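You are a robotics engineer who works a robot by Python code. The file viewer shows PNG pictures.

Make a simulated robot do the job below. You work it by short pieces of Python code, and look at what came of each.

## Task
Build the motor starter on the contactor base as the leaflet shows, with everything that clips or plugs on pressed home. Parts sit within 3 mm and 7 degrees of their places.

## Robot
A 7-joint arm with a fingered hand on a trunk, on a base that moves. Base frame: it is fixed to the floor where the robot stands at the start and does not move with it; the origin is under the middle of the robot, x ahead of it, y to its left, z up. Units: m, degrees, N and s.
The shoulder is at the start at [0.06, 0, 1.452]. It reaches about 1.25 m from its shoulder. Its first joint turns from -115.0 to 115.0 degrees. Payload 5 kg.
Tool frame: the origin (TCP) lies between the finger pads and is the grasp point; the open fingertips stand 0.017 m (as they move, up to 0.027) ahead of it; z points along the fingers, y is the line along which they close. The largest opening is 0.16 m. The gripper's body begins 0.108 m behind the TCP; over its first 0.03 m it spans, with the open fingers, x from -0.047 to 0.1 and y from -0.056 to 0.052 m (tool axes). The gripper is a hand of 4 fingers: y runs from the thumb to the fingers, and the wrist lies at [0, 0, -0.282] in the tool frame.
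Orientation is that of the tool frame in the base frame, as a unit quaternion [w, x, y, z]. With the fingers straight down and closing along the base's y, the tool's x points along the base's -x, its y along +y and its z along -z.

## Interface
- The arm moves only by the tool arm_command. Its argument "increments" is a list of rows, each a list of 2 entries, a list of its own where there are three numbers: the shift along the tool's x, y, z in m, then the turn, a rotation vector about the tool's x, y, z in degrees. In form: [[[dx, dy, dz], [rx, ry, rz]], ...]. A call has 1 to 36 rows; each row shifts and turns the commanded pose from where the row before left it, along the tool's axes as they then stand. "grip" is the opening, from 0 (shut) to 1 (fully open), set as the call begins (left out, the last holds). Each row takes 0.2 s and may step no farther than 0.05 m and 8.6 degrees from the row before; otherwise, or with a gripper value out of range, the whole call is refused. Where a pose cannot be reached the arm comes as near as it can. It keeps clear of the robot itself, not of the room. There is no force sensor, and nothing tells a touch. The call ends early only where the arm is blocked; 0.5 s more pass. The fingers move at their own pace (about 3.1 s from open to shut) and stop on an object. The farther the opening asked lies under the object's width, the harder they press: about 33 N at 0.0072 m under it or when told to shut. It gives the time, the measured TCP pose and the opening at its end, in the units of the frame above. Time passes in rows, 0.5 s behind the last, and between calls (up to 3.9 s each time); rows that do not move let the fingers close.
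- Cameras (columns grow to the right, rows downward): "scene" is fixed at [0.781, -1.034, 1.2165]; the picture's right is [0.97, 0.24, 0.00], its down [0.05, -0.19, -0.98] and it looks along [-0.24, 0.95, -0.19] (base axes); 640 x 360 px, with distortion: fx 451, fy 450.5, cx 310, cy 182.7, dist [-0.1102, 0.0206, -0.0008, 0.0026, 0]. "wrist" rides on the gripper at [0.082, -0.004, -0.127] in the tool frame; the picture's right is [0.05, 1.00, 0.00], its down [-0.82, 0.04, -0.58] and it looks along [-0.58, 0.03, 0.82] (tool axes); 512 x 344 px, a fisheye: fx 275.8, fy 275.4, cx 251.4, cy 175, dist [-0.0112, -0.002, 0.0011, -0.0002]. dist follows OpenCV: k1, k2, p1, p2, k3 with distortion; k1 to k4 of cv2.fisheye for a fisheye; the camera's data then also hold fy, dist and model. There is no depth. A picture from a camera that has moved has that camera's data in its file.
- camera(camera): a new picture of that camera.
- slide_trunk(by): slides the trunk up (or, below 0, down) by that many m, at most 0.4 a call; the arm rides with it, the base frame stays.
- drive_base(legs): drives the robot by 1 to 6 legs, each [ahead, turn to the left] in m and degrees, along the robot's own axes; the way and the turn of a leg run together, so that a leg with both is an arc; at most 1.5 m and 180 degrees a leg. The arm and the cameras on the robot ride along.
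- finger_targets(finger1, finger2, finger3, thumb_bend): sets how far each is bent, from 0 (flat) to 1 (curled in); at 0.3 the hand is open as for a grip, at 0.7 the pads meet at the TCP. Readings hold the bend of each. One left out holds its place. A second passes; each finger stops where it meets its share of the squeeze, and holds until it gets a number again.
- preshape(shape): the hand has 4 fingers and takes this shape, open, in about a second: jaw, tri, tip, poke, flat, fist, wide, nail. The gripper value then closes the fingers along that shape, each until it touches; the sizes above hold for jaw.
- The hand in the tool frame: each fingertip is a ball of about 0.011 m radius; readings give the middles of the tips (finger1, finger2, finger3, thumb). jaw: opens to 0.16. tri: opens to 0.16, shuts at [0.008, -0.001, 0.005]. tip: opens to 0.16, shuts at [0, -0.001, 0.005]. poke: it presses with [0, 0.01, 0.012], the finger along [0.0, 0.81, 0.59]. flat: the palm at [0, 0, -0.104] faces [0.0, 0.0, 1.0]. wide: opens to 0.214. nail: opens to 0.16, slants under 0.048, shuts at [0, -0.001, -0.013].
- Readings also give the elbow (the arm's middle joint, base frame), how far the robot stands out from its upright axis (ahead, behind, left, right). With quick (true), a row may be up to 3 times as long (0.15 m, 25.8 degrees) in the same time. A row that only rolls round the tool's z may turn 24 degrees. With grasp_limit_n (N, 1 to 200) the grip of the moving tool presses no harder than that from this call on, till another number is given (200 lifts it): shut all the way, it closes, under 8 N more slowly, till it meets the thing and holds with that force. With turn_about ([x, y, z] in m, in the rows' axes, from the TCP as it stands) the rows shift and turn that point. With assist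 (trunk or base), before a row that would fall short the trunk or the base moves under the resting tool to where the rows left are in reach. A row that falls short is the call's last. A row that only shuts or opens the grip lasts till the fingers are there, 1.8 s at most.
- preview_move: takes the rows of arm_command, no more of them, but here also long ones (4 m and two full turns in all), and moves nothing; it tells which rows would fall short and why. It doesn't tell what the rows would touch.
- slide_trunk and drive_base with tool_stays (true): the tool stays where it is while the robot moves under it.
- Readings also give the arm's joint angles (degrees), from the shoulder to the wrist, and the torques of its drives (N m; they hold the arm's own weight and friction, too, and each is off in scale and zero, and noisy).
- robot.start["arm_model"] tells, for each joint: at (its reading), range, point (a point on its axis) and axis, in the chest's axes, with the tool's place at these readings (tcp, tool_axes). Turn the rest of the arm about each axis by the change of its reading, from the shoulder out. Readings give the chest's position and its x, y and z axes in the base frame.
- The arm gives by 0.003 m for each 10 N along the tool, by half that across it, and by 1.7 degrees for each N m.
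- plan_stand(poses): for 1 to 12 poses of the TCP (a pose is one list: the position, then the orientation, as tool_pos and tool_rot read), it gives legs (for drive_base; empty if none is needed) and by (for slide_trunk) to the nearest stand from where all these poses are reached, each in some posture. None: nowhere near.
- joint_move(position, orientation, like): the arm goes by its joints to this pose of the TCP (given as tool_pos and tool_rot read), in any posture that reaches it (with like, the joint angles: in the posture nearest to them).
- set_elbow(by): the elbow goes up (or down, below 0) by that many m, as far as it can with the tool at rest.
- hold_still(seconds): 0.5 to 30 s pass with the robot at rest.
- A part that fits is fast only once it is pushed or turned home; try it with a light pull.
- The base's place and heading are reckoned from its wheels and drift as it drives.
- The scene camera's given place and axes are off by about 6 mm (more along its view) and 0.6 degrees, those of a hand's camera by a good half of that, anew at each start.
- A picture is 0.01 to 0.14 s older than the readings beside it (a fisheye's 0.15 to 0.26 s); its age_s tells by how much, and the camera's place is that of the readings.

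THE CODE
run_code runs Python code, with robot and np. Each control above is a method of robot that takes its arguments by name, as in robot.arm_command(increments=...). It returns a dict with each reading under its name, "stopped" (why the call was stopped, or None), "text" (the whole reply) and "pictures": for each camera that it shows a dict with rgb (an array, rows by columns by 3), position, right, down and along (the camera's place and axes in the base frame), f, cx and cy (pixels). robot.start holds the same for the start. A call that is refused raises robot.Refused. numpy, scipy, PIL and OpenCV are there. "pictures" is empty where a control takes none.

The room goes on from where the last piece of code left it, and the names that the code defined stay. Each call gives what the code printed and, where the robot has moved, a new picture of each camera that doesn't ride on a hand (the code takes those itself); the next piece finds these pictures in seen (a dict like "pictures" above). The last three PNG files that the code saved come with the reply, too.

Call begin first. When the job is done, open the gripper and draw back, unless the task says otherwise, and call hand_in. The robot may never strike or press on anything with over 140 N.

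Request:
begin()

```text
The code runs in /workdir/runs/start0.
t: 0.0
tool_pos: [0.5306, -0.2906, 1.0649]
tool_rot: [-0.001, 0.0, 1.0, 0.0]
gripper_width: 0.1599
shape: jaw
bend: [0.3, 0.3, 0.3, 0.3]
fingertips: [[0.0301, 0.09, 0.0072], [-0.0004, 0.0895, 0.0068], [-0.0303, 0.0898, 0.0073], [0.0005, -0.0922, 0.0047]]
joint angles: [36.8, 44.9, 6.1, 119.0, -15.1, 16.8, -108.0]
joint torques: [2.28, -39.85, 0.13, -5.03, -0.15, 0.2, -0.08]
elbow: [0.3692, -0.2241, 1.775]
trunk travel left (down, up): [-0.807, 0.183]
robot x, y, heading: [0.0002, 0.0014, 0.3]
stands out: [0.592, 0.31, 0.35, 0.398]
chest position: [-0.0002, 0.0002, 1.4523]
chest axes: [[1.0, 0.0, -0.0001], [0.0, 1.0, 0.0001], [0.0001, -0.0001, 1.0]]
at 0 s; pictures: scene
```

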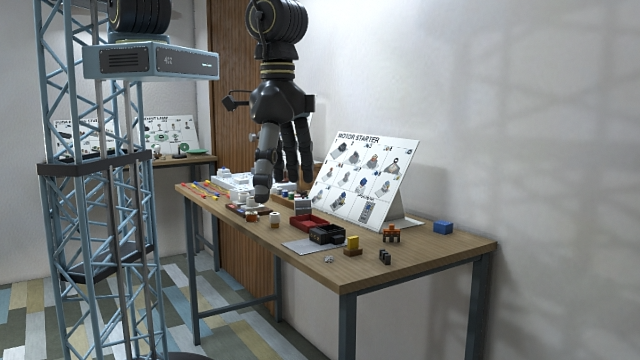

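```python
import numpy as np, cv2
from PIL import Image
print(robot.start.keys())
for k,v in robot.start.items():
    if k!='pictures': print(k, v)
r=robot.camera(camera='wrist')
p=r['pictures']['wrist']
print({k:v for k,v in p.items() if k!='rgb'})
Image.fromarray(p['rgb']).resize((1024,688),Image.LANCZOS).save('w.png')
s=robot.start['pictures']['scene']
print({k:v for k,v in s.items() if k!='rgb'})
Image.fromarray(s['rgb'][120:300,160:500]).resize((1360,720),Image.LANCZOS).save('s.png')
```

```text
dict_keys(['stopped', 'text', 't', 'tool_pos', 'tool_rot', 'gripper_width', 'shape', 'bend', 'fingertips', 'joint angles', 'joint torques', 'elbow', 'trunk travel left (down, up)', 'robot x, y, heading', 'stands out', 'chest position', 'chest axes', 'pictures', 'arm_model'])
stopped None
text t: 0.0
tool_pos: [0.5306, -0.2906, 1.0649]
tool_rot: [-0.001, 0.0, 1.0, 0.0]
gripper_width: 0.1599
shape: jaw
bend: [0.3, 0.3, 0.3, 0.3]
fingertips: [[0.0301, 0.09, 0.0072], [-0.0004, 0.0895, 0.0068], [-0.0303, 0.0898, 0.0073], [0.0005, -0.0922, 0.0047]]
joint angles: [36.8, 44.9, 6.1, 119.0, -15.1, 16.8, -108.0]
joint torques: [2.28, -39.85, 0.13, -5.03, -0.15, 0.2, -0.08]
elbow: [0.3692, -0.2241, 1.775]
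trunk travel left (down, up): [-0.807, 0.183]
robot x, y, heading: [0.0002, 0.0014, 0.3]
stands out: [0.592, 0.31, 0.35, 0.398]
chest position: [-0.0002, 0.0002, 1.4523]
chest axes: [[1.0, 0.0, -0.0001], [0.0, 1.0, 0.0001], [0.0001, -0.0001, 1.0]]
t 0.0
tool_pos [0.5306, -0.2906, 1.0649]
tool_rot [-0.001, 0.0, 1.0, 0.0]
gripper_width 0.1599
shape jaw
bend [0.3, 0.3, 0.3, 0.3]
fingertips [[0.0301, 0.09, 0.0072], [-0.0004, 0.0895, 0.0068], [-0.0303, 0.0898, 0.0073], [0.0005, -0.0922, 0.0047]]
joint angles [36.8, 44.9, 6.1, 119.0, -15.1, 16.8, -108.0]
joint torques [2.28, -39.85, 0.13, -5.03, -0.15, 0.2, -0.08]
elbow [0.3692, -0.2241, 1.775]
trunk travel left (down, up) [-0.807, 0.183]
robot x, y, heading [0.0002, 0.0014, 0.3]
stands out [0.592, 0.31, 0.35, 0.398]
chest position [-0.0002, 0.0002, 1.4523]
chest axes [[1.0, 0.0, -0.0001], [0.0, 1.0, 0.0001], [0.0001, -0.0001, 1.0]]
arm_model {'at': [36.83, 44.91, 6.11, 119.0, -15.08, 16.8, -108.03], 'range': [[-112.0, 112.0], [-18.0, 155.0], [-147.0, 147.0], [2.0, 147.0], [-164.0, 164.0], [-115.0, 115.0], [-172.0, 172.0]], 'point': [[0.0599, 0.0001, -0.0999], [0.0599, 0.0001, 0.0001], [0.1445, -0.0633, 0.1061], [0.3691, -0.2257, 0.3233], [0.4441, -0.2619, 0.1942], [0.5302, -0.29, -0.1058], [0.5302, -0.29, -0.1758]], 'axis': [[0.0001, -0.0001, -1.0], [0.5994, 0.8005, 0.0], [0.5651, -0.4231, 0.7082], [0.5357, 0.8411, 0.0751], [0.2748, -0.0895, -0.9573], [0.3095, 0.9509, -0.0001], [0.0, -0.0001, -1.0]], 'slides': [False, False, False, False, False, False, False], 'tcp': [0.5302, -0.29, -0.3875], 'tool_axes': [[-1.0, 0.0001, 0.0], [0.0001, 1.0, -0.0001], [0.0, -0.0001, -1.0]]}
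{'position': array([ 0.4493, -0.2936,  1.192 ]), 'right': array([-5.110e-02,  9.987e-01,  4.000e-04]), 'down': array([0.8148, 0.0414, 0.5783]), 'along': array([ 0.5775,  0.0299, -0.8159]), 'f': 275.8, 'cx': 251.4, 'cy': 175.0, 'fy': 275.4, 'dist': array([-0.0112, -0.002 ,  0.0011, -0.0002]), 'model': 'fisheye', 'age_s': 0.242}
{'position': array([ 0.781 , -1.034 ,  1.2165]), 'right': array([0.9703, 0.2418, 0.    ]), 'down': array([ 0.0468, -0.1877, -0.9811]), 'along': array([-0.2373,  0.952 , -0.1934]), 'f': 451.0, 'cx': 310.0, 'cy': 182.7, 'fy': 450.5, 'dist': array([-0.1102,  0.0206, -0.0008,  0.0026,  0.    ]), 'model': 'radial', 'age_s': 0.095}
at 0 s; pictures: w.png, s.png
```

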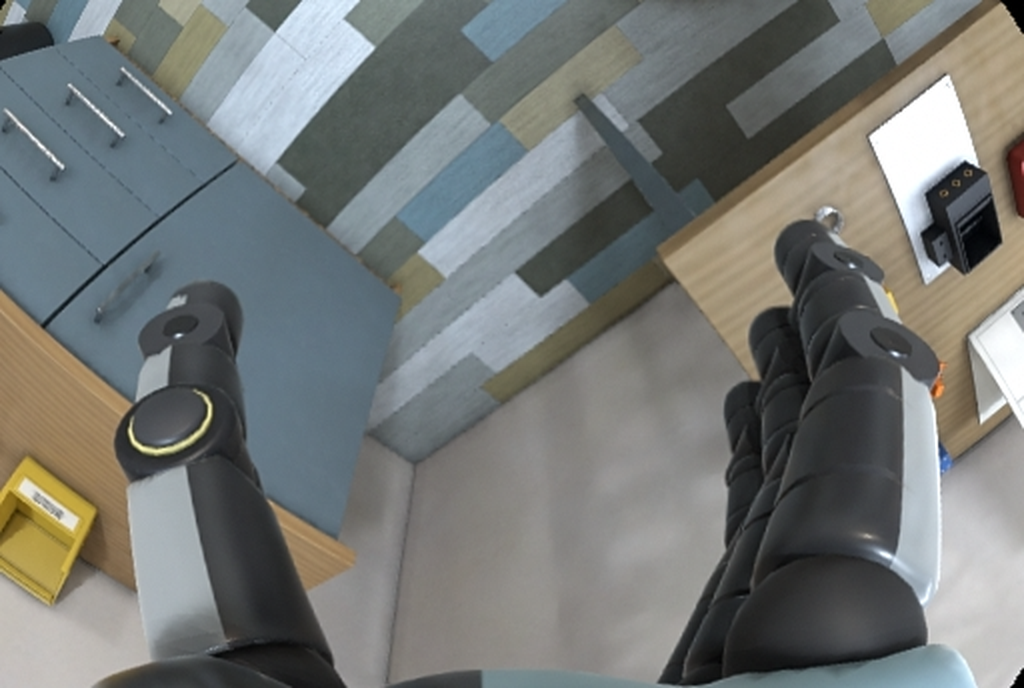

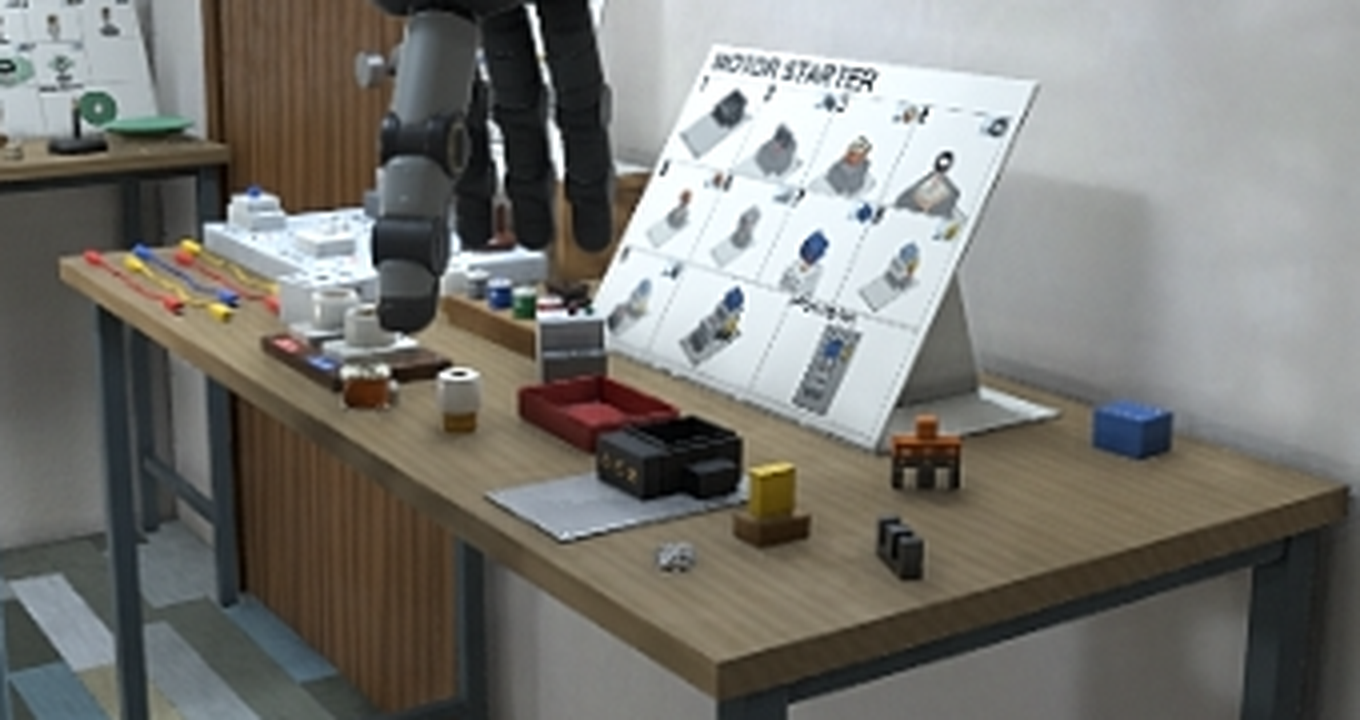

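```python
from scipy.spatial.transform import Rotation as Rot
import pickle, time
def ray(p,u,v):
    K=np.array([[p['f'],0,p['cx']],[0,p.get('fy',p['f']),p['cy']],[0,0,1.]])
    pt=np.array([[[u,v]]],float)
    if p.get('model')=='fisheye':
        x=(u-p['cx'])/p['f']; y=(v-p['cy'])/p['fy']; td=np.hypot(x,y); k=p['dist']; t=td
        for _ in range(20):
            t=td/(1+k[0]*t**2+k[1]*t**4+k[2]*t**6+k[3]*t**8)
        s=np.sin(t)/max(td,1e-9)
        d=np.array([x*s,y*s,np.cos(t)])
    else:
        n=cv2.undistortPoints(pt,K,np.array(p['dist']))[0,0]
        d=np.array([n[0],n[1],1.])
    d=d[0]*np.array(p['right'])+d[1]*np.array(p['down'])+d[2]*np.array(p['along'])
    return np.array(p['position'],float), d/np.linalg.norm(d)
def proj(p,X):
    X=np.atleast_2d(X)-np.array(p['position'])
    c=np.stack([X@np.array(p['right']),X@np.array(p['down']),X@np.array(p['along'])],1)
    k=p['dist']
    if p.get('model')=='fisheye':
        r=np.hypot(c[:,0],c[:,1]); t=np.arctan2(r,c[:,2])
        td=t*(1+k[0]*t**2+k[1]*t**4+k[2]*t**6+k[3]*t**8)
        x=td*c[:,0]/np.maximum(r,1e-9); y=td*c[:,1]/np.maximum(r,1e-9)
    else:
        a=c[:,0]/c[:,2]; b=c[:,1]/c[:,2]; r2=a*a+b*b
        g=1+k[0]*r2+k[1]*r2**2+k[4]*r2**3
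        x=a*g+2*k[2]*a*b+k[3]*(r2+2*a*a); y=b*g+k[2]*(r2+2*b*b)+2*k[3]*a*b
    return np.stack([x*p['f']+p['cx'],y*p['fy']+p['cy']],1)
def tri(obs):
    A=np.zeros((3,3)); b=np.zeros(3); rs=[]
    for p,u,v in obs:
        o,d=ray(p,u,v); M=np.eye(3)-np.outer(d,d); A+=M; b+=M@o; rs.append((o,M))
    X=np.linalg.solve(A,b)
    return X,[round(float(np.linalg.norm(M@(X-o))),4) for o,M in rs]
def onz(p,u,v,z):
    o,d=ray(p,u,v); return o+d*(z-o[2])/d[2]
np.set_printoptions(precision=4,suppress=True)
W0=p; S0=s
print(tri([(s,340,286),(p,329,127)]))
print(tri([(s,160+565/4,120+541/4),(p,868/2,137/2)]))
print(tri([(s,160+487/4,120+495/4),(p,948/2,74/2)]))
z=tri([(s,340,286),(p,329,127)])[0][2]
for n,(u,v) in dict(c1=(340,286),c2=(497,241),c3=(175,185),leafR=(380,233),leafL=(306,205),base=(328,243),spring=(329,261),core=(385,263),yel=(353,255),arm=(392,242),blue=(443,233),red=(310,230),coil=(251,222),wh=(275,228),relay=(303,216)).items():
    print(n,onz(s,u,v,z))
```

```text
(array([ 0.6238, -0.1627,  0.8173]), [0.0056, 0.0056])
(array([ 0.498 , -0.0028,  0.8188]), [0.0036, 0.0036])
(array([0.423 , 0.0711, 0.8184]), [0.004, 0.004])
c1 [ 0.6273 -0.1547  0.8173]
c2 [1.0015 0.2382 0.8173]
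c3 [-0.2868  0.7307  0.8173]
leafR [0.6744 0.2406 0.8173]
leafL [0.3792 0.5175 0.8173]
base [0.5449 0.1161 0.8173]
spring [ 0.5749 -0.0163  0.8173]
core [0.7089 0.0021 0.8173]
yel [0.6254 0.0392 0.8173]
arm [0.7144 0.1656 0.8173]
blue [0.8553 0.2823 0.8173]
red [0.4682 0.2208 0.8173]
coil [0.2656 0.2576 0.8173]
wh [0.3603 0.2145 0.8173]
relay [0.4074 0.3682 0.8173]
at 0 s; pictures: none, as the robot has not moved
```

```python
def q2R(q): return Rot.from_quat([q[1],q[2],q[3],q[0]]).as_matrix()
def R2q(R):
    q=Rot.from_matrix(R).as_quat(); return [float(q[3]),float(q[0]),float(q[1]),float(q[2])]
ST={'r':r}
def upd(r): ST['r']=r; return r
def pose():
    r=ST['r']; return np.array(r['tool_pos']),q2R(r['tool_rot'])
def Rz(a): return Rot.from_euler('z',a,degrees=True).as_matrix()
def Ry(a): return Rot.from_euler('y',a,degrees=True).as_matrix()
def Rx(a): return Rot.from_euler('x',a,degrees=True).as_matrix()
RD=np.diag([-1.,1,-1])
def Rdown(yaw,pitch=0,roll=0):
    # yaw: azimuth to which the camera looks (tool -x); pitch>0: fingers lean toward that azimuth
    return Rz(yaw)@RD@Ry(-pitch)@Rx(roll)
CMD={'p':pose()[0],'R':pose()[1]}
def rows_to(p0,R0,p1,R1,step=0.03,ang=6):
    rv=Rot.from_matrix(R0.T@R1).as_rotvec()
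    n=int(max(1,np.ceil(np.linalg.norm(p1-p0)/step-1e-9),np.ceil(np.degrees(np.linalg.norm(rv))/ang-1e-9)))
    rows=[];R=R0.copy(); dR=Rot.from_rotvec(rv/n).as_matrix()
    for i in range(n):
        rows.append([[float(x) for x in R.T@((p1-p0)/n)],[float(x) for x in np.degrees(rv/n)]]); R=R@dR
    return rows
def brief(r):
    p,R=np.array(r['tool_pos']),q2R(r['tool_rot'])
    e=np.degrees(Rot.from_matrix(R@CMD['R'].T).as_rotvec())
    print('t',r['t'],'pos',p,'err mm',np.round((p-CMD['p'])*1000,1),'rot err',np.round(e,2),'w',r['gripper_width'],'stop',r['stopped'])
def go(p=None,R=None,step=0.03,ang=6,quiet=False,**kw):
    p=CMD['p'] if p is None else np.array(p,float); R=CMD['R'] if R is None else R
    rows=rows_to(CMD['p'],CMD['R'],p,R,step,ang)
    for i in range(0,len(rows),36):
        r=upd(robot.arm_command(increments=rows[i:i+36],**kw))
        if r['stopped']: 
            print(r['text']); CMD['p'],CMD['R']=pose(); return r
    CMD['p'],CMD['R']=p.copy(),R.copy()
    if not quiet: brief(r)
    return r
def pv(p,R):
    rv=np.degrees(Rot.from_matrix(CMD['R'].T@R).as_rotvec())
    r=robot.preview_move(increments=[[[float(x) for x in CMD['R'].T@(np.array(p)-CMD['p'])],[float(x) for x in rv]]])
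    print(r['text'])
PICS={}
def snap(name=None,scale=2,save='w.png',rot=True):
    r=robot.camera(camera='wrist'); p=r['pictures']['wrist']
    p['tp'],p['tR']=pose()
    if name: PICS[name]=p
    if save:
        im=Image.fromarray(p['rgb']); im=im.resize((512*scale,344*scale),Image.LANCZOS)
        if rot: im=im.rotate(180)
        im.save(save)
    return p
U=np.array([np.cos(np.radians(46)),np.sin(np.radians(46)),0]); V=np.array([-U[1],U[0],0]); Z=np.array([0,0,1.])
def T(u,v,z): return u*U+v*V+z*Z
def uv(X): return np.array([X@U,X@V,X[2]])
for n,(u,v) in dict(c1=(340,286),c2=(497,241),c3=(175,185),leafR=(380,233),leafL=(306,205),base=(328,243),spring=(329,261),core=(385,263),yel=(353,255),arm=(392,242),blue=(443,233),red=(310,230),coil=(251,222),wh=(275,228),relay=(303,216)).items():
    print(n,uv(onz(s,u,v,z)))
o,d=ray(s,419,140); vv=uv(onz(s,380,233,z))[1]; print('topR',uv(o+d*(vv-o@V)/(d@V)))
print(Rdown(46,20)[:,2])
pv(T(0.45,-0.2,1.12),Rdown(46))
```

```text
Traceback (most recent call last):
  File "code3", line 16, in <module>
    CMD={'p':pose()[0],'R':pose()[1]}
             ~~~~^^
  File "code3", line 8, in pose
    r=ST['r']; return np.array(r['tool_pos']),q2R(r['tool_rot'])
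                               ~^^^^^^^^^^^^
KeyError: 'tool_pos'
at 0 s; pictures: none, as the robot has not moved
```

```python
print(r.keys(), r['text'])
ST={'r':robot.start}
CMD={'p':pose()[0],'R':pose()[1]}
def rows_to(p0,R0,p1,R1,step=0.03,ang=6):
    rv=Rot.from_matrix(R0.T@R1).as_rotvec()
    n=int(max(1,np.ceil(np.linalg.norm(p1-p0)/step-1e-9),np.ceil(np.degrees(np.linalg.norm(rv))/ang-1e-9)))
    rows=[];R=R0.copy(); dR=Rot.from_rotvec(rv/n).as_matrix()
    for i in range(n):
        rows.append([[float(x) for x in R.T@((p1-p0)/n)],[float(x) for x in np.degrees(rv/n)]]); R=R@dR
    return rows
def brief(r):
    p,R=np.array(r['tool_pos']),q2R(r['tool_rot'])
    e=np.degrees(Rot.from_matrix(R@CMD['R'].T).as_rotvec())
    print('t',r['t'],'uvz',uv(p),'err mm',np.round(uv(p-CMD['p'])*1000,1),'rot err',np.round(uv(e),2),'w',r['gripper_width'],'stop',r['stopped'])
def go(p=None,R=None,step=0.03,ang=6,quiet=False,**kw):
    p=CMD['p'] if p is None else np.array(p,float); R=CMD['R'] if R is None else R
    rows=rows_to(CMD['p'],CMD['R'],p,R,step,ang)
    for i in range(0,len(rows),36):
        r=upd(robot.arm_command(increments=rows[i:i+36],**kw))
        if r['stopped']: 
            print(r['text']); CMD['p'],CMD['R']=pose(); return r
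    CMD['p'],CMD['R']=p.copy(),R.copy()
    if not quiet: brief(r)
    return r
def pv(p,R):
    rv=np.degrees(Rot.from_matrix(CMD['R'].T@R).as_rotvec())
    r=robot.preview_move(increments=[[[float(x) for x in CMD['R'].T@(np.array(p)-CMD['p'])],[float(x) for x in rv]]])
    print(r['text'])
PICS={}
def snap(name=None,scale=2,save='w.png',rot=True):
    r=robot.camera(camera='wrist'); p=r['pictures']['wrist']
    p['tp'],p['tR']=pose()
    if name: PICS[name]=p
    if save:
        im=Image.fromarray(p['rgb']); im=im.resize((512*scale,344*scale),Image.LANCZOS)
        if rot: im=im.rotate(180)
        im.save(save)
    return p
U=np.array([np.cos(np.radians(46)),np.sin(np.radians(46)),0]); V=np.array([-U[1],U[0],0]); Z=np.array([0,0,1.])
def T(u,v,z): return u*U+v*V+z*Z
def uv(X): return np.array([X@U,X@V,X[2]])
for n,(u,v) in dict(c1=(340,286),c2=(497,241),c3=(175,185),leafR=(380,233),leafL=(306,205),base=(328,243),spring=(329,261),core=(385,263),yel=(353,255),arm=(392,242),blue=(443,233),red=(310,230),coil=(251,222),wh=(275,228),relay=(303,216)).items():
    print(n,uv(onz(s,u,v,z)))
o,d=ray(s,419,140); vv=uv(onz(s,380,233,z))[1]; print('topR',uv(o+d*(vv-o@V)/(d@V)))
print(Rdown(46,20)[:,2])
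pv(T(0.45,-0.2,1.12),Rdown(46))
```

```text
dict_keys(['stopped', 'text', 'taken', 'pictures']) taken
c1 [ 0.3244 -0.5587  0.8173]
c2 [ 0.867  -0.555   0.8173]
c3 [0.3264 0.7139 0.8173]
leafR [ 0.6415 -0.318   0.8173]
leafL [0.6356 0.0867 0.8173]
base [ 0.462  -0.3113  0.8173]
spring [ 0.3876 -0.4249  0.8173]
core [ 0.4939 -0.5085  0.8173]
yel [ 0.4626 -0.4227  0.8173]
arm [ 0.6153 -0.3988  0.8173]
blue [ 0.7972 -0.4192  0.8173]
red [ 0.4841 -0.1834  0.8173]
coil [ 0.3698 -0.0121  0.8173]
wh [ 0.4046 -0.1101  0.8173]
relay [ 0.5479 -0.0373  0.8173]
topR [ 0.7834 -0.318   1.0828]
[ 0.2376  0.246  -0.9397]
every row is in reach
fingertips at the last pose, as now bent (base frame): [[0.371, 0.226, 1.112], [0.391, 0.248, 1.112], [0.412, 0.269, 1.112], [0.522, 0.121, 1.116]]
at 0 s; pictures: scene
```

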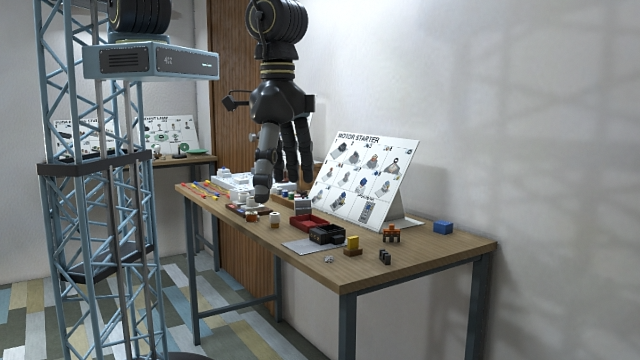

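```python
r=go(T(0.47,-0.2,1.03),Rdown(46))
print(r['text'])
p=snap('ov1')
```

```text
t 3.9 uvz [ 0.47   -0.1996  1.0301] err mm [-0.   0.4  0.1] rot err [-0.11  0.04  0.01] w 0.1599 stop None
t: 3.9
tool_pos: [0.4701, 0.1994, 1.0301]
tool_rot: [0.0, -0.391, 0.921, -0.001]
gripper_width: 0.1599
shape: jaw
bend: [0.3, 0.3, 0.3, 0.3]
fingertips: [[0.0299, 0.0899, 0.0061], [0.0007, 0.0901, 0.0059], [-0.0291, 0.0899, 0.0062], [0.0005, -0.0922, 0.0047]]
joint angles: [-24.9, 45.8, 1.3, 131.2, -19.0, 3.1, -91.2]
joint torques: [1.36, -36.16, 0.56, 0.05, -0.29, 0.14, -0.22]
elbow: [0.4102, 0.1656, 1.7699]
joints allow a turn about the tool's z of: [360.0, -140.0]
trunk travel left (down, up): [-0.807, 0.183]
robot x, y, heading: [0.0002, 0.0014, 0.3]
stands out: [0.556, 0.31, 0.35, 0.35]
chest position: [0.0001, 0.0001, 1.4523]
chest axes: [[1.0, 0.0, -0.0003], [0.0, 1.0, 0.0002], [0.0003, -0.0002, 1.0]]
at 4 s; pictures: scene, w.png
```

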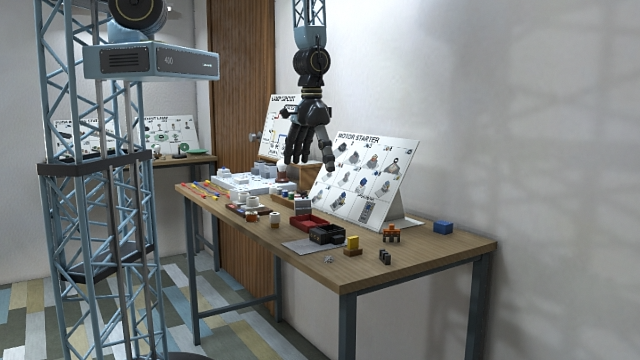

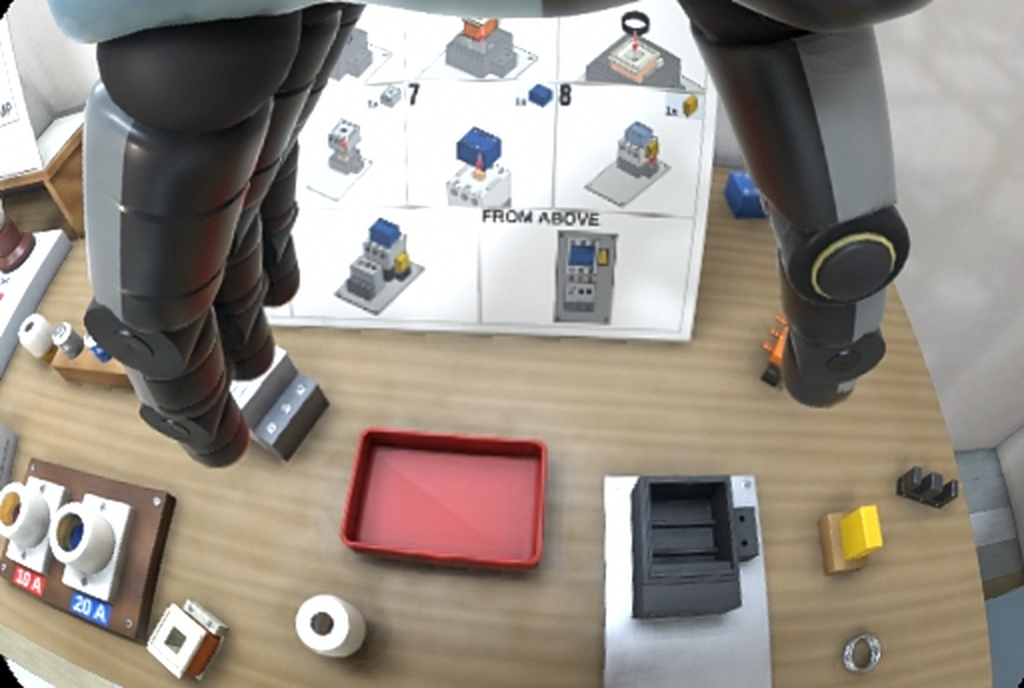

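```python
upd(robot.preshape(shape='wide'))
CAMT=np.array([0.082,-0.004,-0.127])
L0=T(0.64,0.087,0.82); Lup=(T(0.783,0.087,1.083)-L0); Lh=np.linalg.norm(Lup); Lup/=Lh; Lr=-V; Ln=np.cross(Lr,Lup)
print(Lh,uv(Ln))
def warp(p,O,ex,ey,w,h,res):
    # O top-left, ex right, ey down; res px/m
    xs,ys=np.meshgrid(np.arange(int(w*res))/res,np.arange(int(h*res))/res)
    X=O+xs[...,None]*ex+ys[...,None]*ey
    q=proj(p,X.reshape(-1,3)).reshape(xs.shape+(2,)).astype(np.float32)
    return cv2.remap(p['rgb'],q[...,0],q[...,1],cv2.INTER_LANCZOS4)
def leafview(a,b,d=0.21,pitch=40,name=None,fn='w.png'):
    R=Rdown(46,pitch); c=L0+a*Lr+b*Lup+d*Ln
    go(c-R@CAMT,R); upd(robot.hold_still(seconds=0.5))
    p=snap(name,save=None)
    Image.fromarray(warp(p,L0+(a-0.12)*Lr+(b+0.09)*Lup,Lr,-Lup,0.24,0.18,5000)).save(fn)
leafview(0.1,0.2,name='L1',fn='a.png')
leafview(0.3,0.2,name='L2',fn='b.png')
```

```text
0.2993626563217263 [-0.8785 -0.      0.4777]
t 7.3 uvz [ 0.696  -0.0078  1.0528] err mm [0.5 1.2 1.4] rot err [-0.34  0.01 -0.03] w 0.2138 stop None
t 9.7 uvz [ 0.6955 -0.2115  1.0515] err mm [ 0.  -2.5  0.1] rot err [ 0.03 -0.31  0.04] w 0.2138 stop None
at 10 s; pictures: scene, a.png, b.png
```

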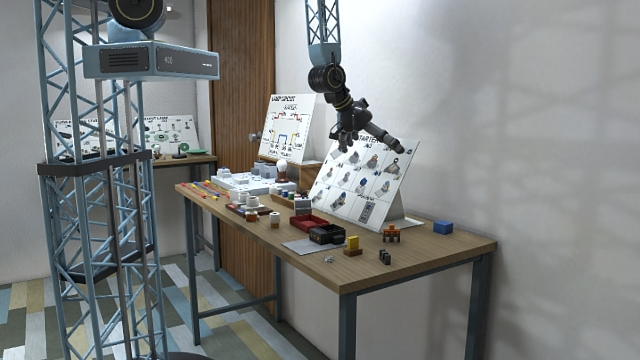

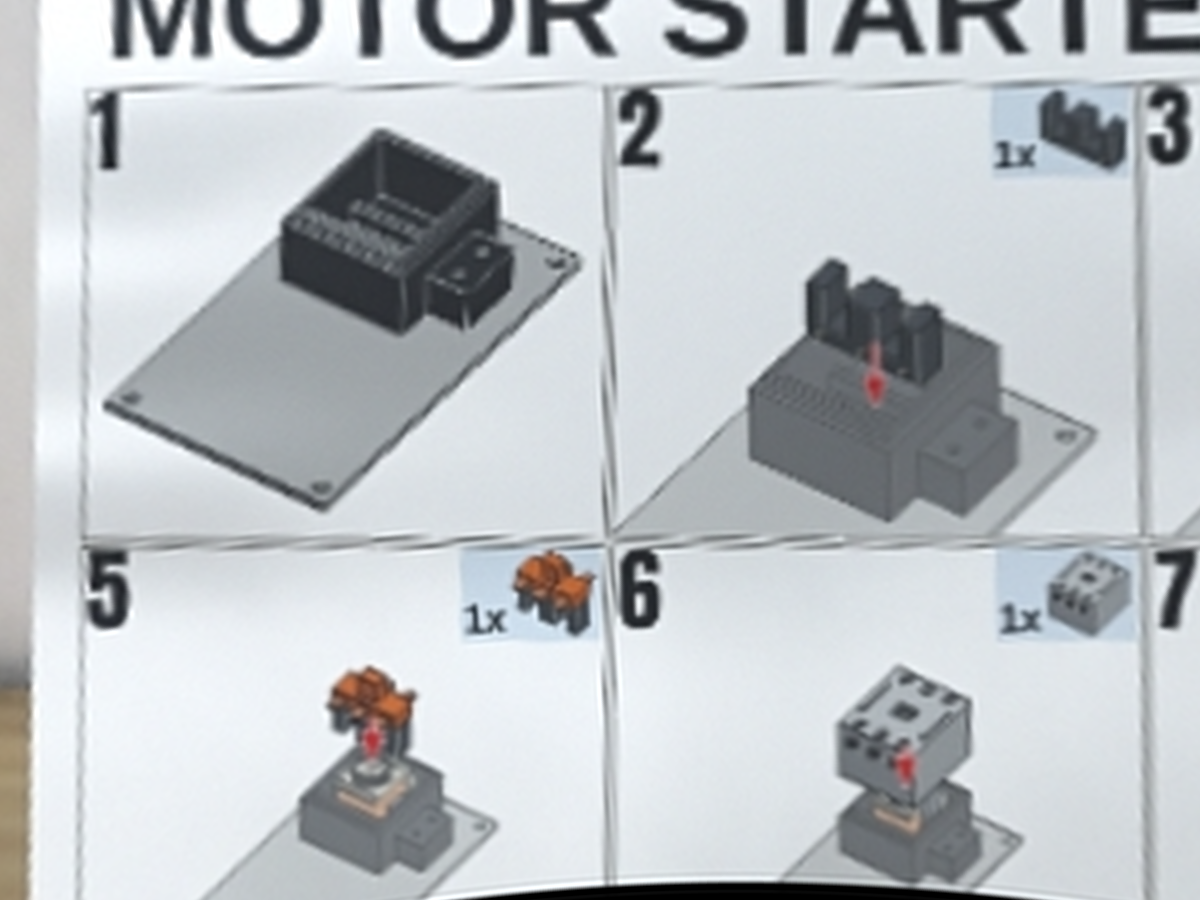

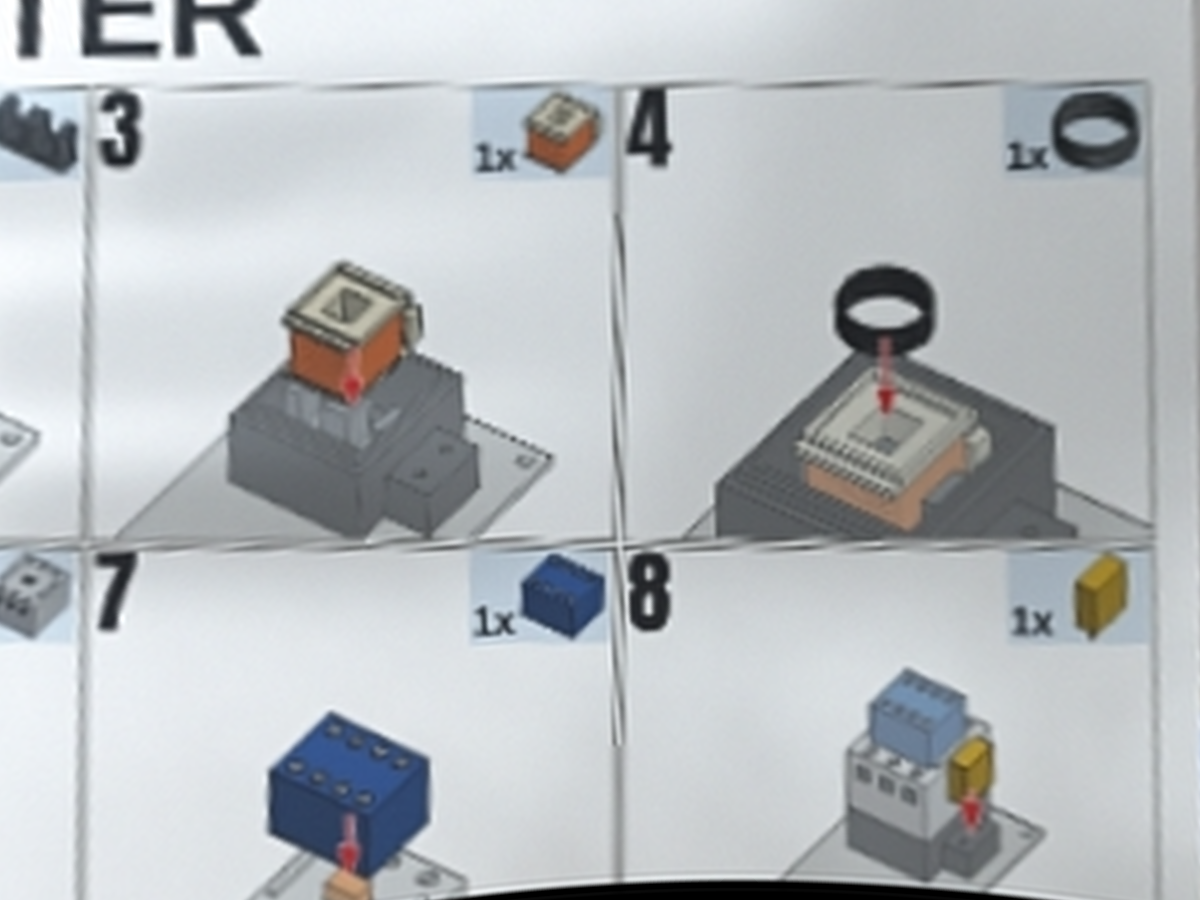

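```python
def leafview(a,b,d=0.21,pitch=40,name=None,fn='w.png',db=0):
    R=Rdown(46,pitch); c=L0+a*Lr+b*Lup+d*Ln
    go(c-R@CAMT,R); upd(robot.hold_still(seconds=0.5))
    p=snap(name,save=None)
    Image.fromarray(warp(p,L0+(a-0.12)*Lr+(b+db+0.09)*Lup,Lr,-Lup,0.24,0.18,5000)).save(fn)
leafview(0.29,0.11,d=0.205,pitch=28,name='L3',fn='a.png',db=-0.02)
leafview(0.12,0.12,d=0.205,pitch=28,name='L4',fn='b.png',db=-0.03)
```

```text
t 11.6 uvz [ 0.6456 -0.1981  0.9398] err mm [ 1.2  0.9 -1.1] rot err [-0.03 -0.42  0.14] w 0.2138 stop None
t 13.7 uvz [ 0.6499 -0.0292  0.9482] err mm [ 0.7 -0.2 -1.5] rot err [-0.03 -0.42  0.14] w 0.2138 stop None
at 14 s; pictures: scene, a.png, b.png
```

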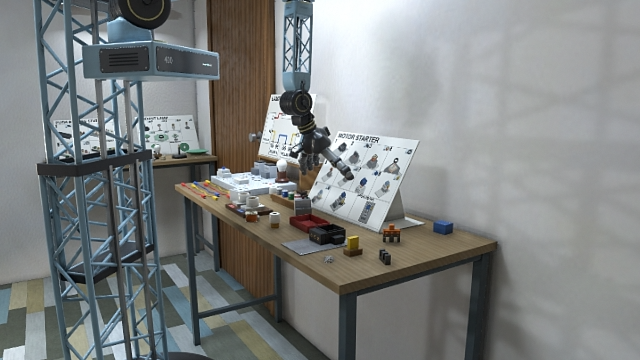

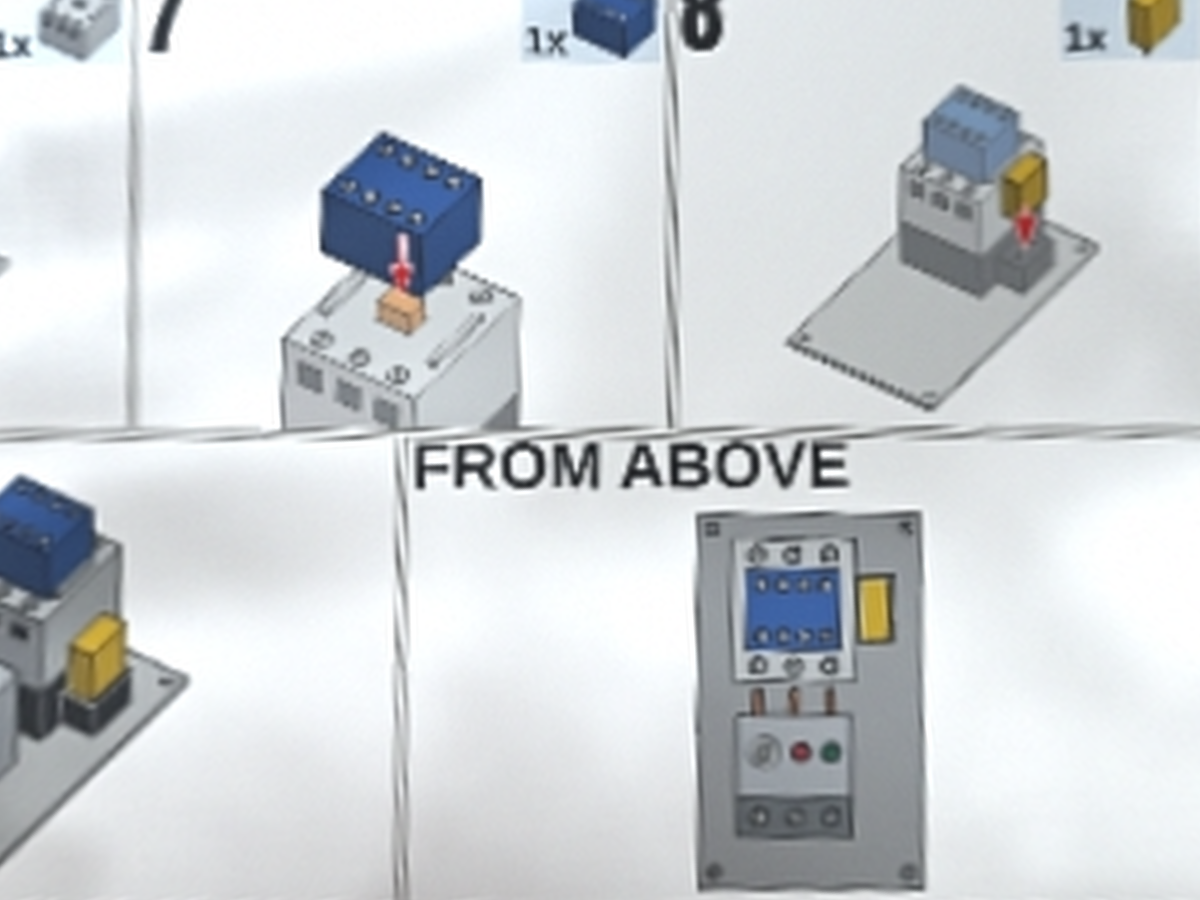

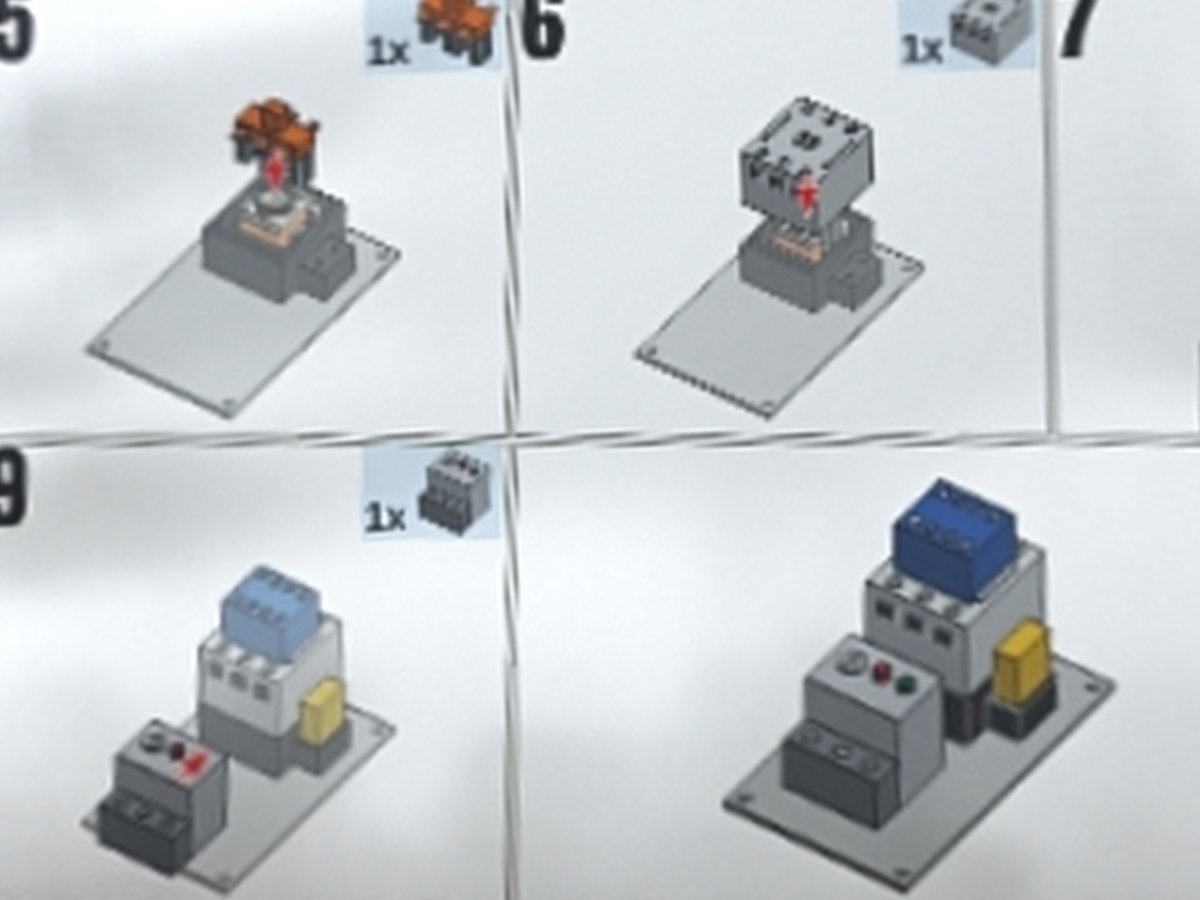

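```python
def camgo(c,R,**kw):
    go(np.array(c)-R@CAMT,R,**kw); upd(robot.hold_still(seconds=0.5))
go(T(0.52,-0.03,1.05),Rdown(46,0))
camgo(T(0.45,0.1,1.17),Rdown(46,-20)); snap('ov2',save='a.png')
camgo(T(0.45,-0.15,1.17),Rdown(46,-20)); snap('ov3',save='b.png')
camgo(T(0.5,-0.42,1.17),Rdown(46,-15)); snap('ov4',save='c.png');
```

```text
t 15.9 uvz [ 0.5208 -0.03    1.0481] err mm [ 0.8 -0.  -1.9] rot err [ 0.02 -0.26  0.16] w 0.2138 stop None
t 17.4 uvz [0.4839 0.105  1.0196] err mm [ 0.3  1.  -3. ] rot err [-0.45 -0.17  0.08] w 0.2138 stop None
t 20.8 uvz [ 0.4832 -0.1468  1.0217] err mm [-0.5 -0.8 -0.9] rot err [-0.1  -0.2   0.02] w 0.2138 stop None
t 24.3 uvz [ 0.5458 -0.4177  1.024 ] err mm [-0.5 -1.7 -2.1] rot err [ 0.12 -0.06  0.18] w 0.2138 stop None
at 25 s; pictures: scene, a.png, b.png, c.png
```

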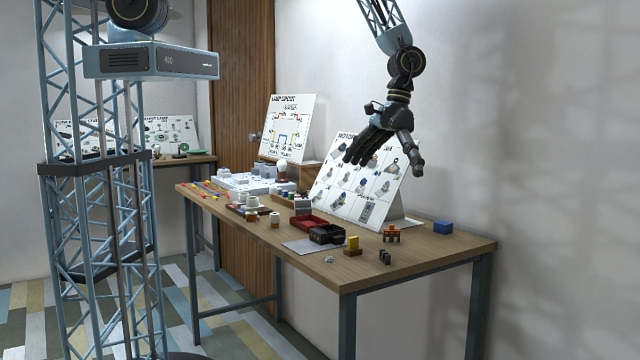

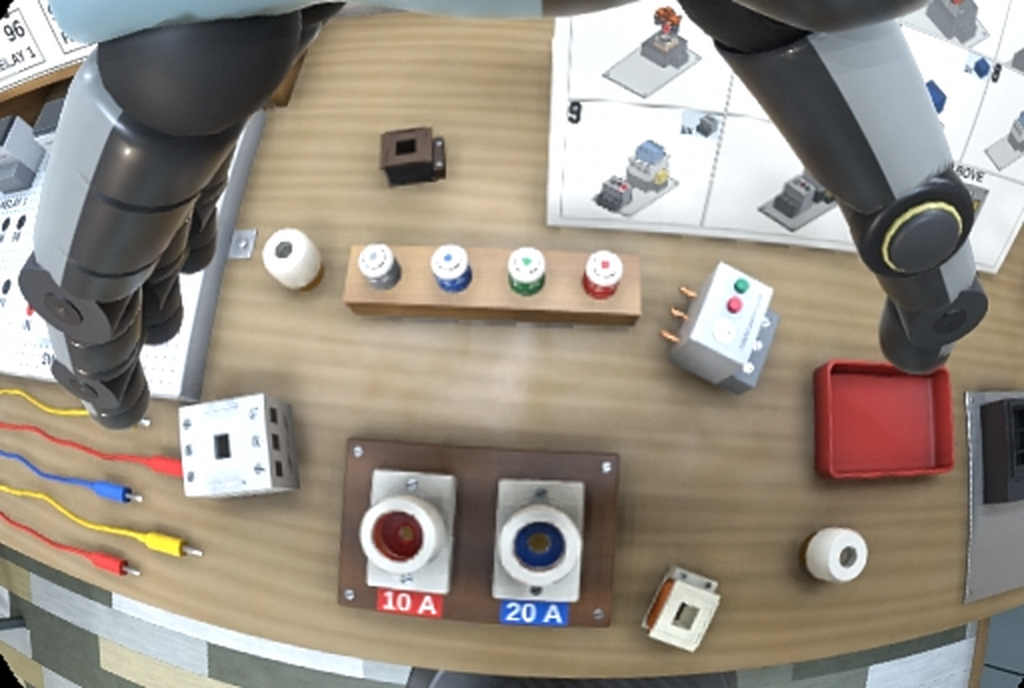

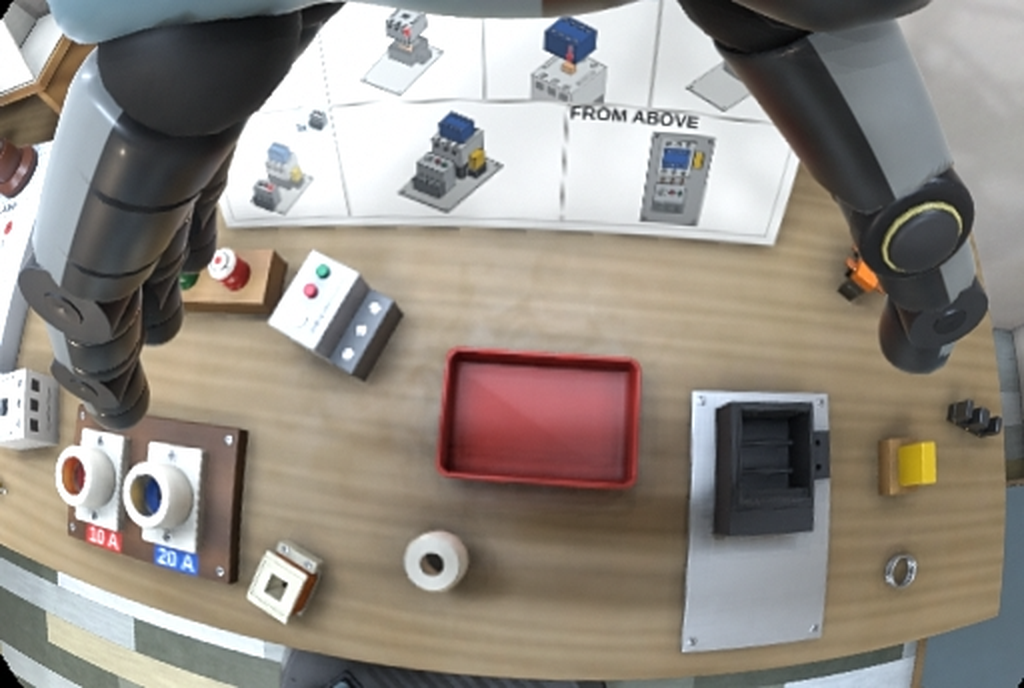

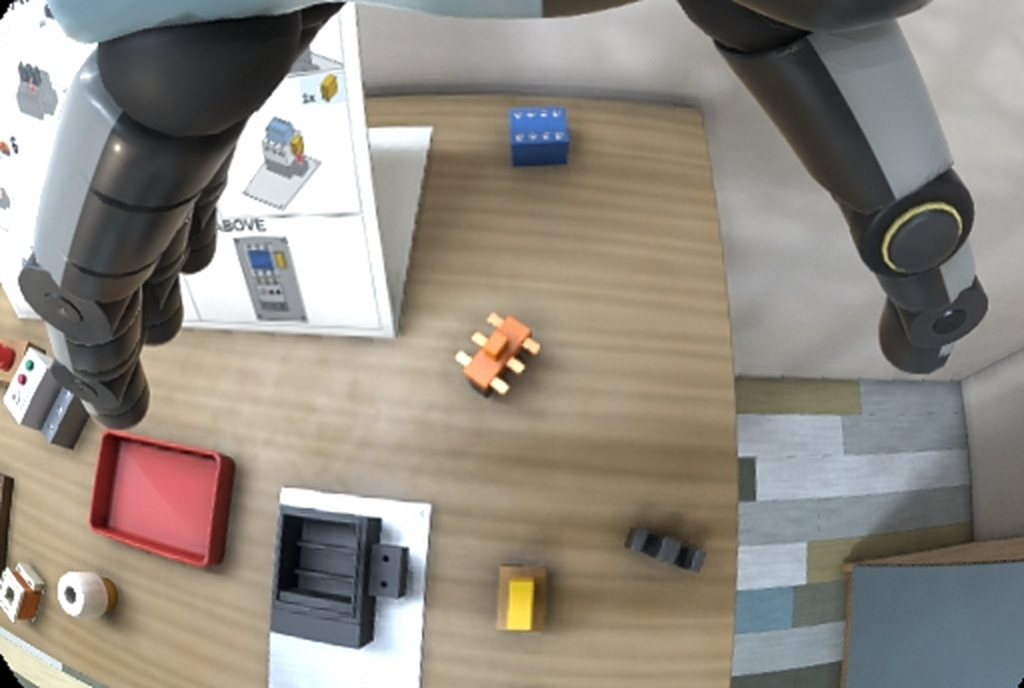

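```python
def look(X,yaw,pitch,d,name,save=None,off=0):
    # camera at distance d from X, which sits 'off' degrees from the optical axis toward tool z
    R=Rdown(yaw,pitch); a=np.radians(35.3-off); dirn=R@np.array([-np.sin(a),0,np.cos(a)])
    c=np.array(X)-d*dirn; tp=c-R@CAMT
    go(tp,R,quiet=True); upd(robot.hold_still(seconds=0.5)); brief(ST['r'])
    return snap(name,save=save)
def crop(p,X,half=60,scale=8,fn=None,rot=True):
    q=proj(p,X)[0]; x0,y0=int(round(q[0]))-half,int(round(q[1]))-half
    im=Image.fromarray(p['rgb']).crop((x0,y0,x0+2*half,y0+2*half)).resize((2*half*scale,)*2,Image.LANCZOS)
    if rot: im=im.rotate(180)
    if fn: im.save(fn)
    return im
B0=T(0.485,-0.30,0.83)
look(B0,46,-25,0.24,'b1',save='a.png')
look(B0,46,0,0.26,'b2',save='b.png')
look(B0,46,20,0.27,'b3',save='c.png');
```

```text
t 27.2 uvz [ 0.463  -0.2972  0.9159] err mm [ 0.3 -1.2 -0.5] rot err [-0.21 -0.07 -0.02] w 0.2138 stop None
t 29.2 uvz [ 0.4155 -0.2971  0.9139] err mm [-1.2 -1.1 -1.3] rot err [-0.13 -0.32  0.16] w 0.2138 stop None
t 30.9 uvz [ 0.3841 -0.2969  0.8908] err mm [ 0.6 -0.9 -1.6] rot err [ 0.   -0.03  0.05] w 0.2138 stop None
at 31 s; pictures: scene, a.png, b.png, c.png
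```

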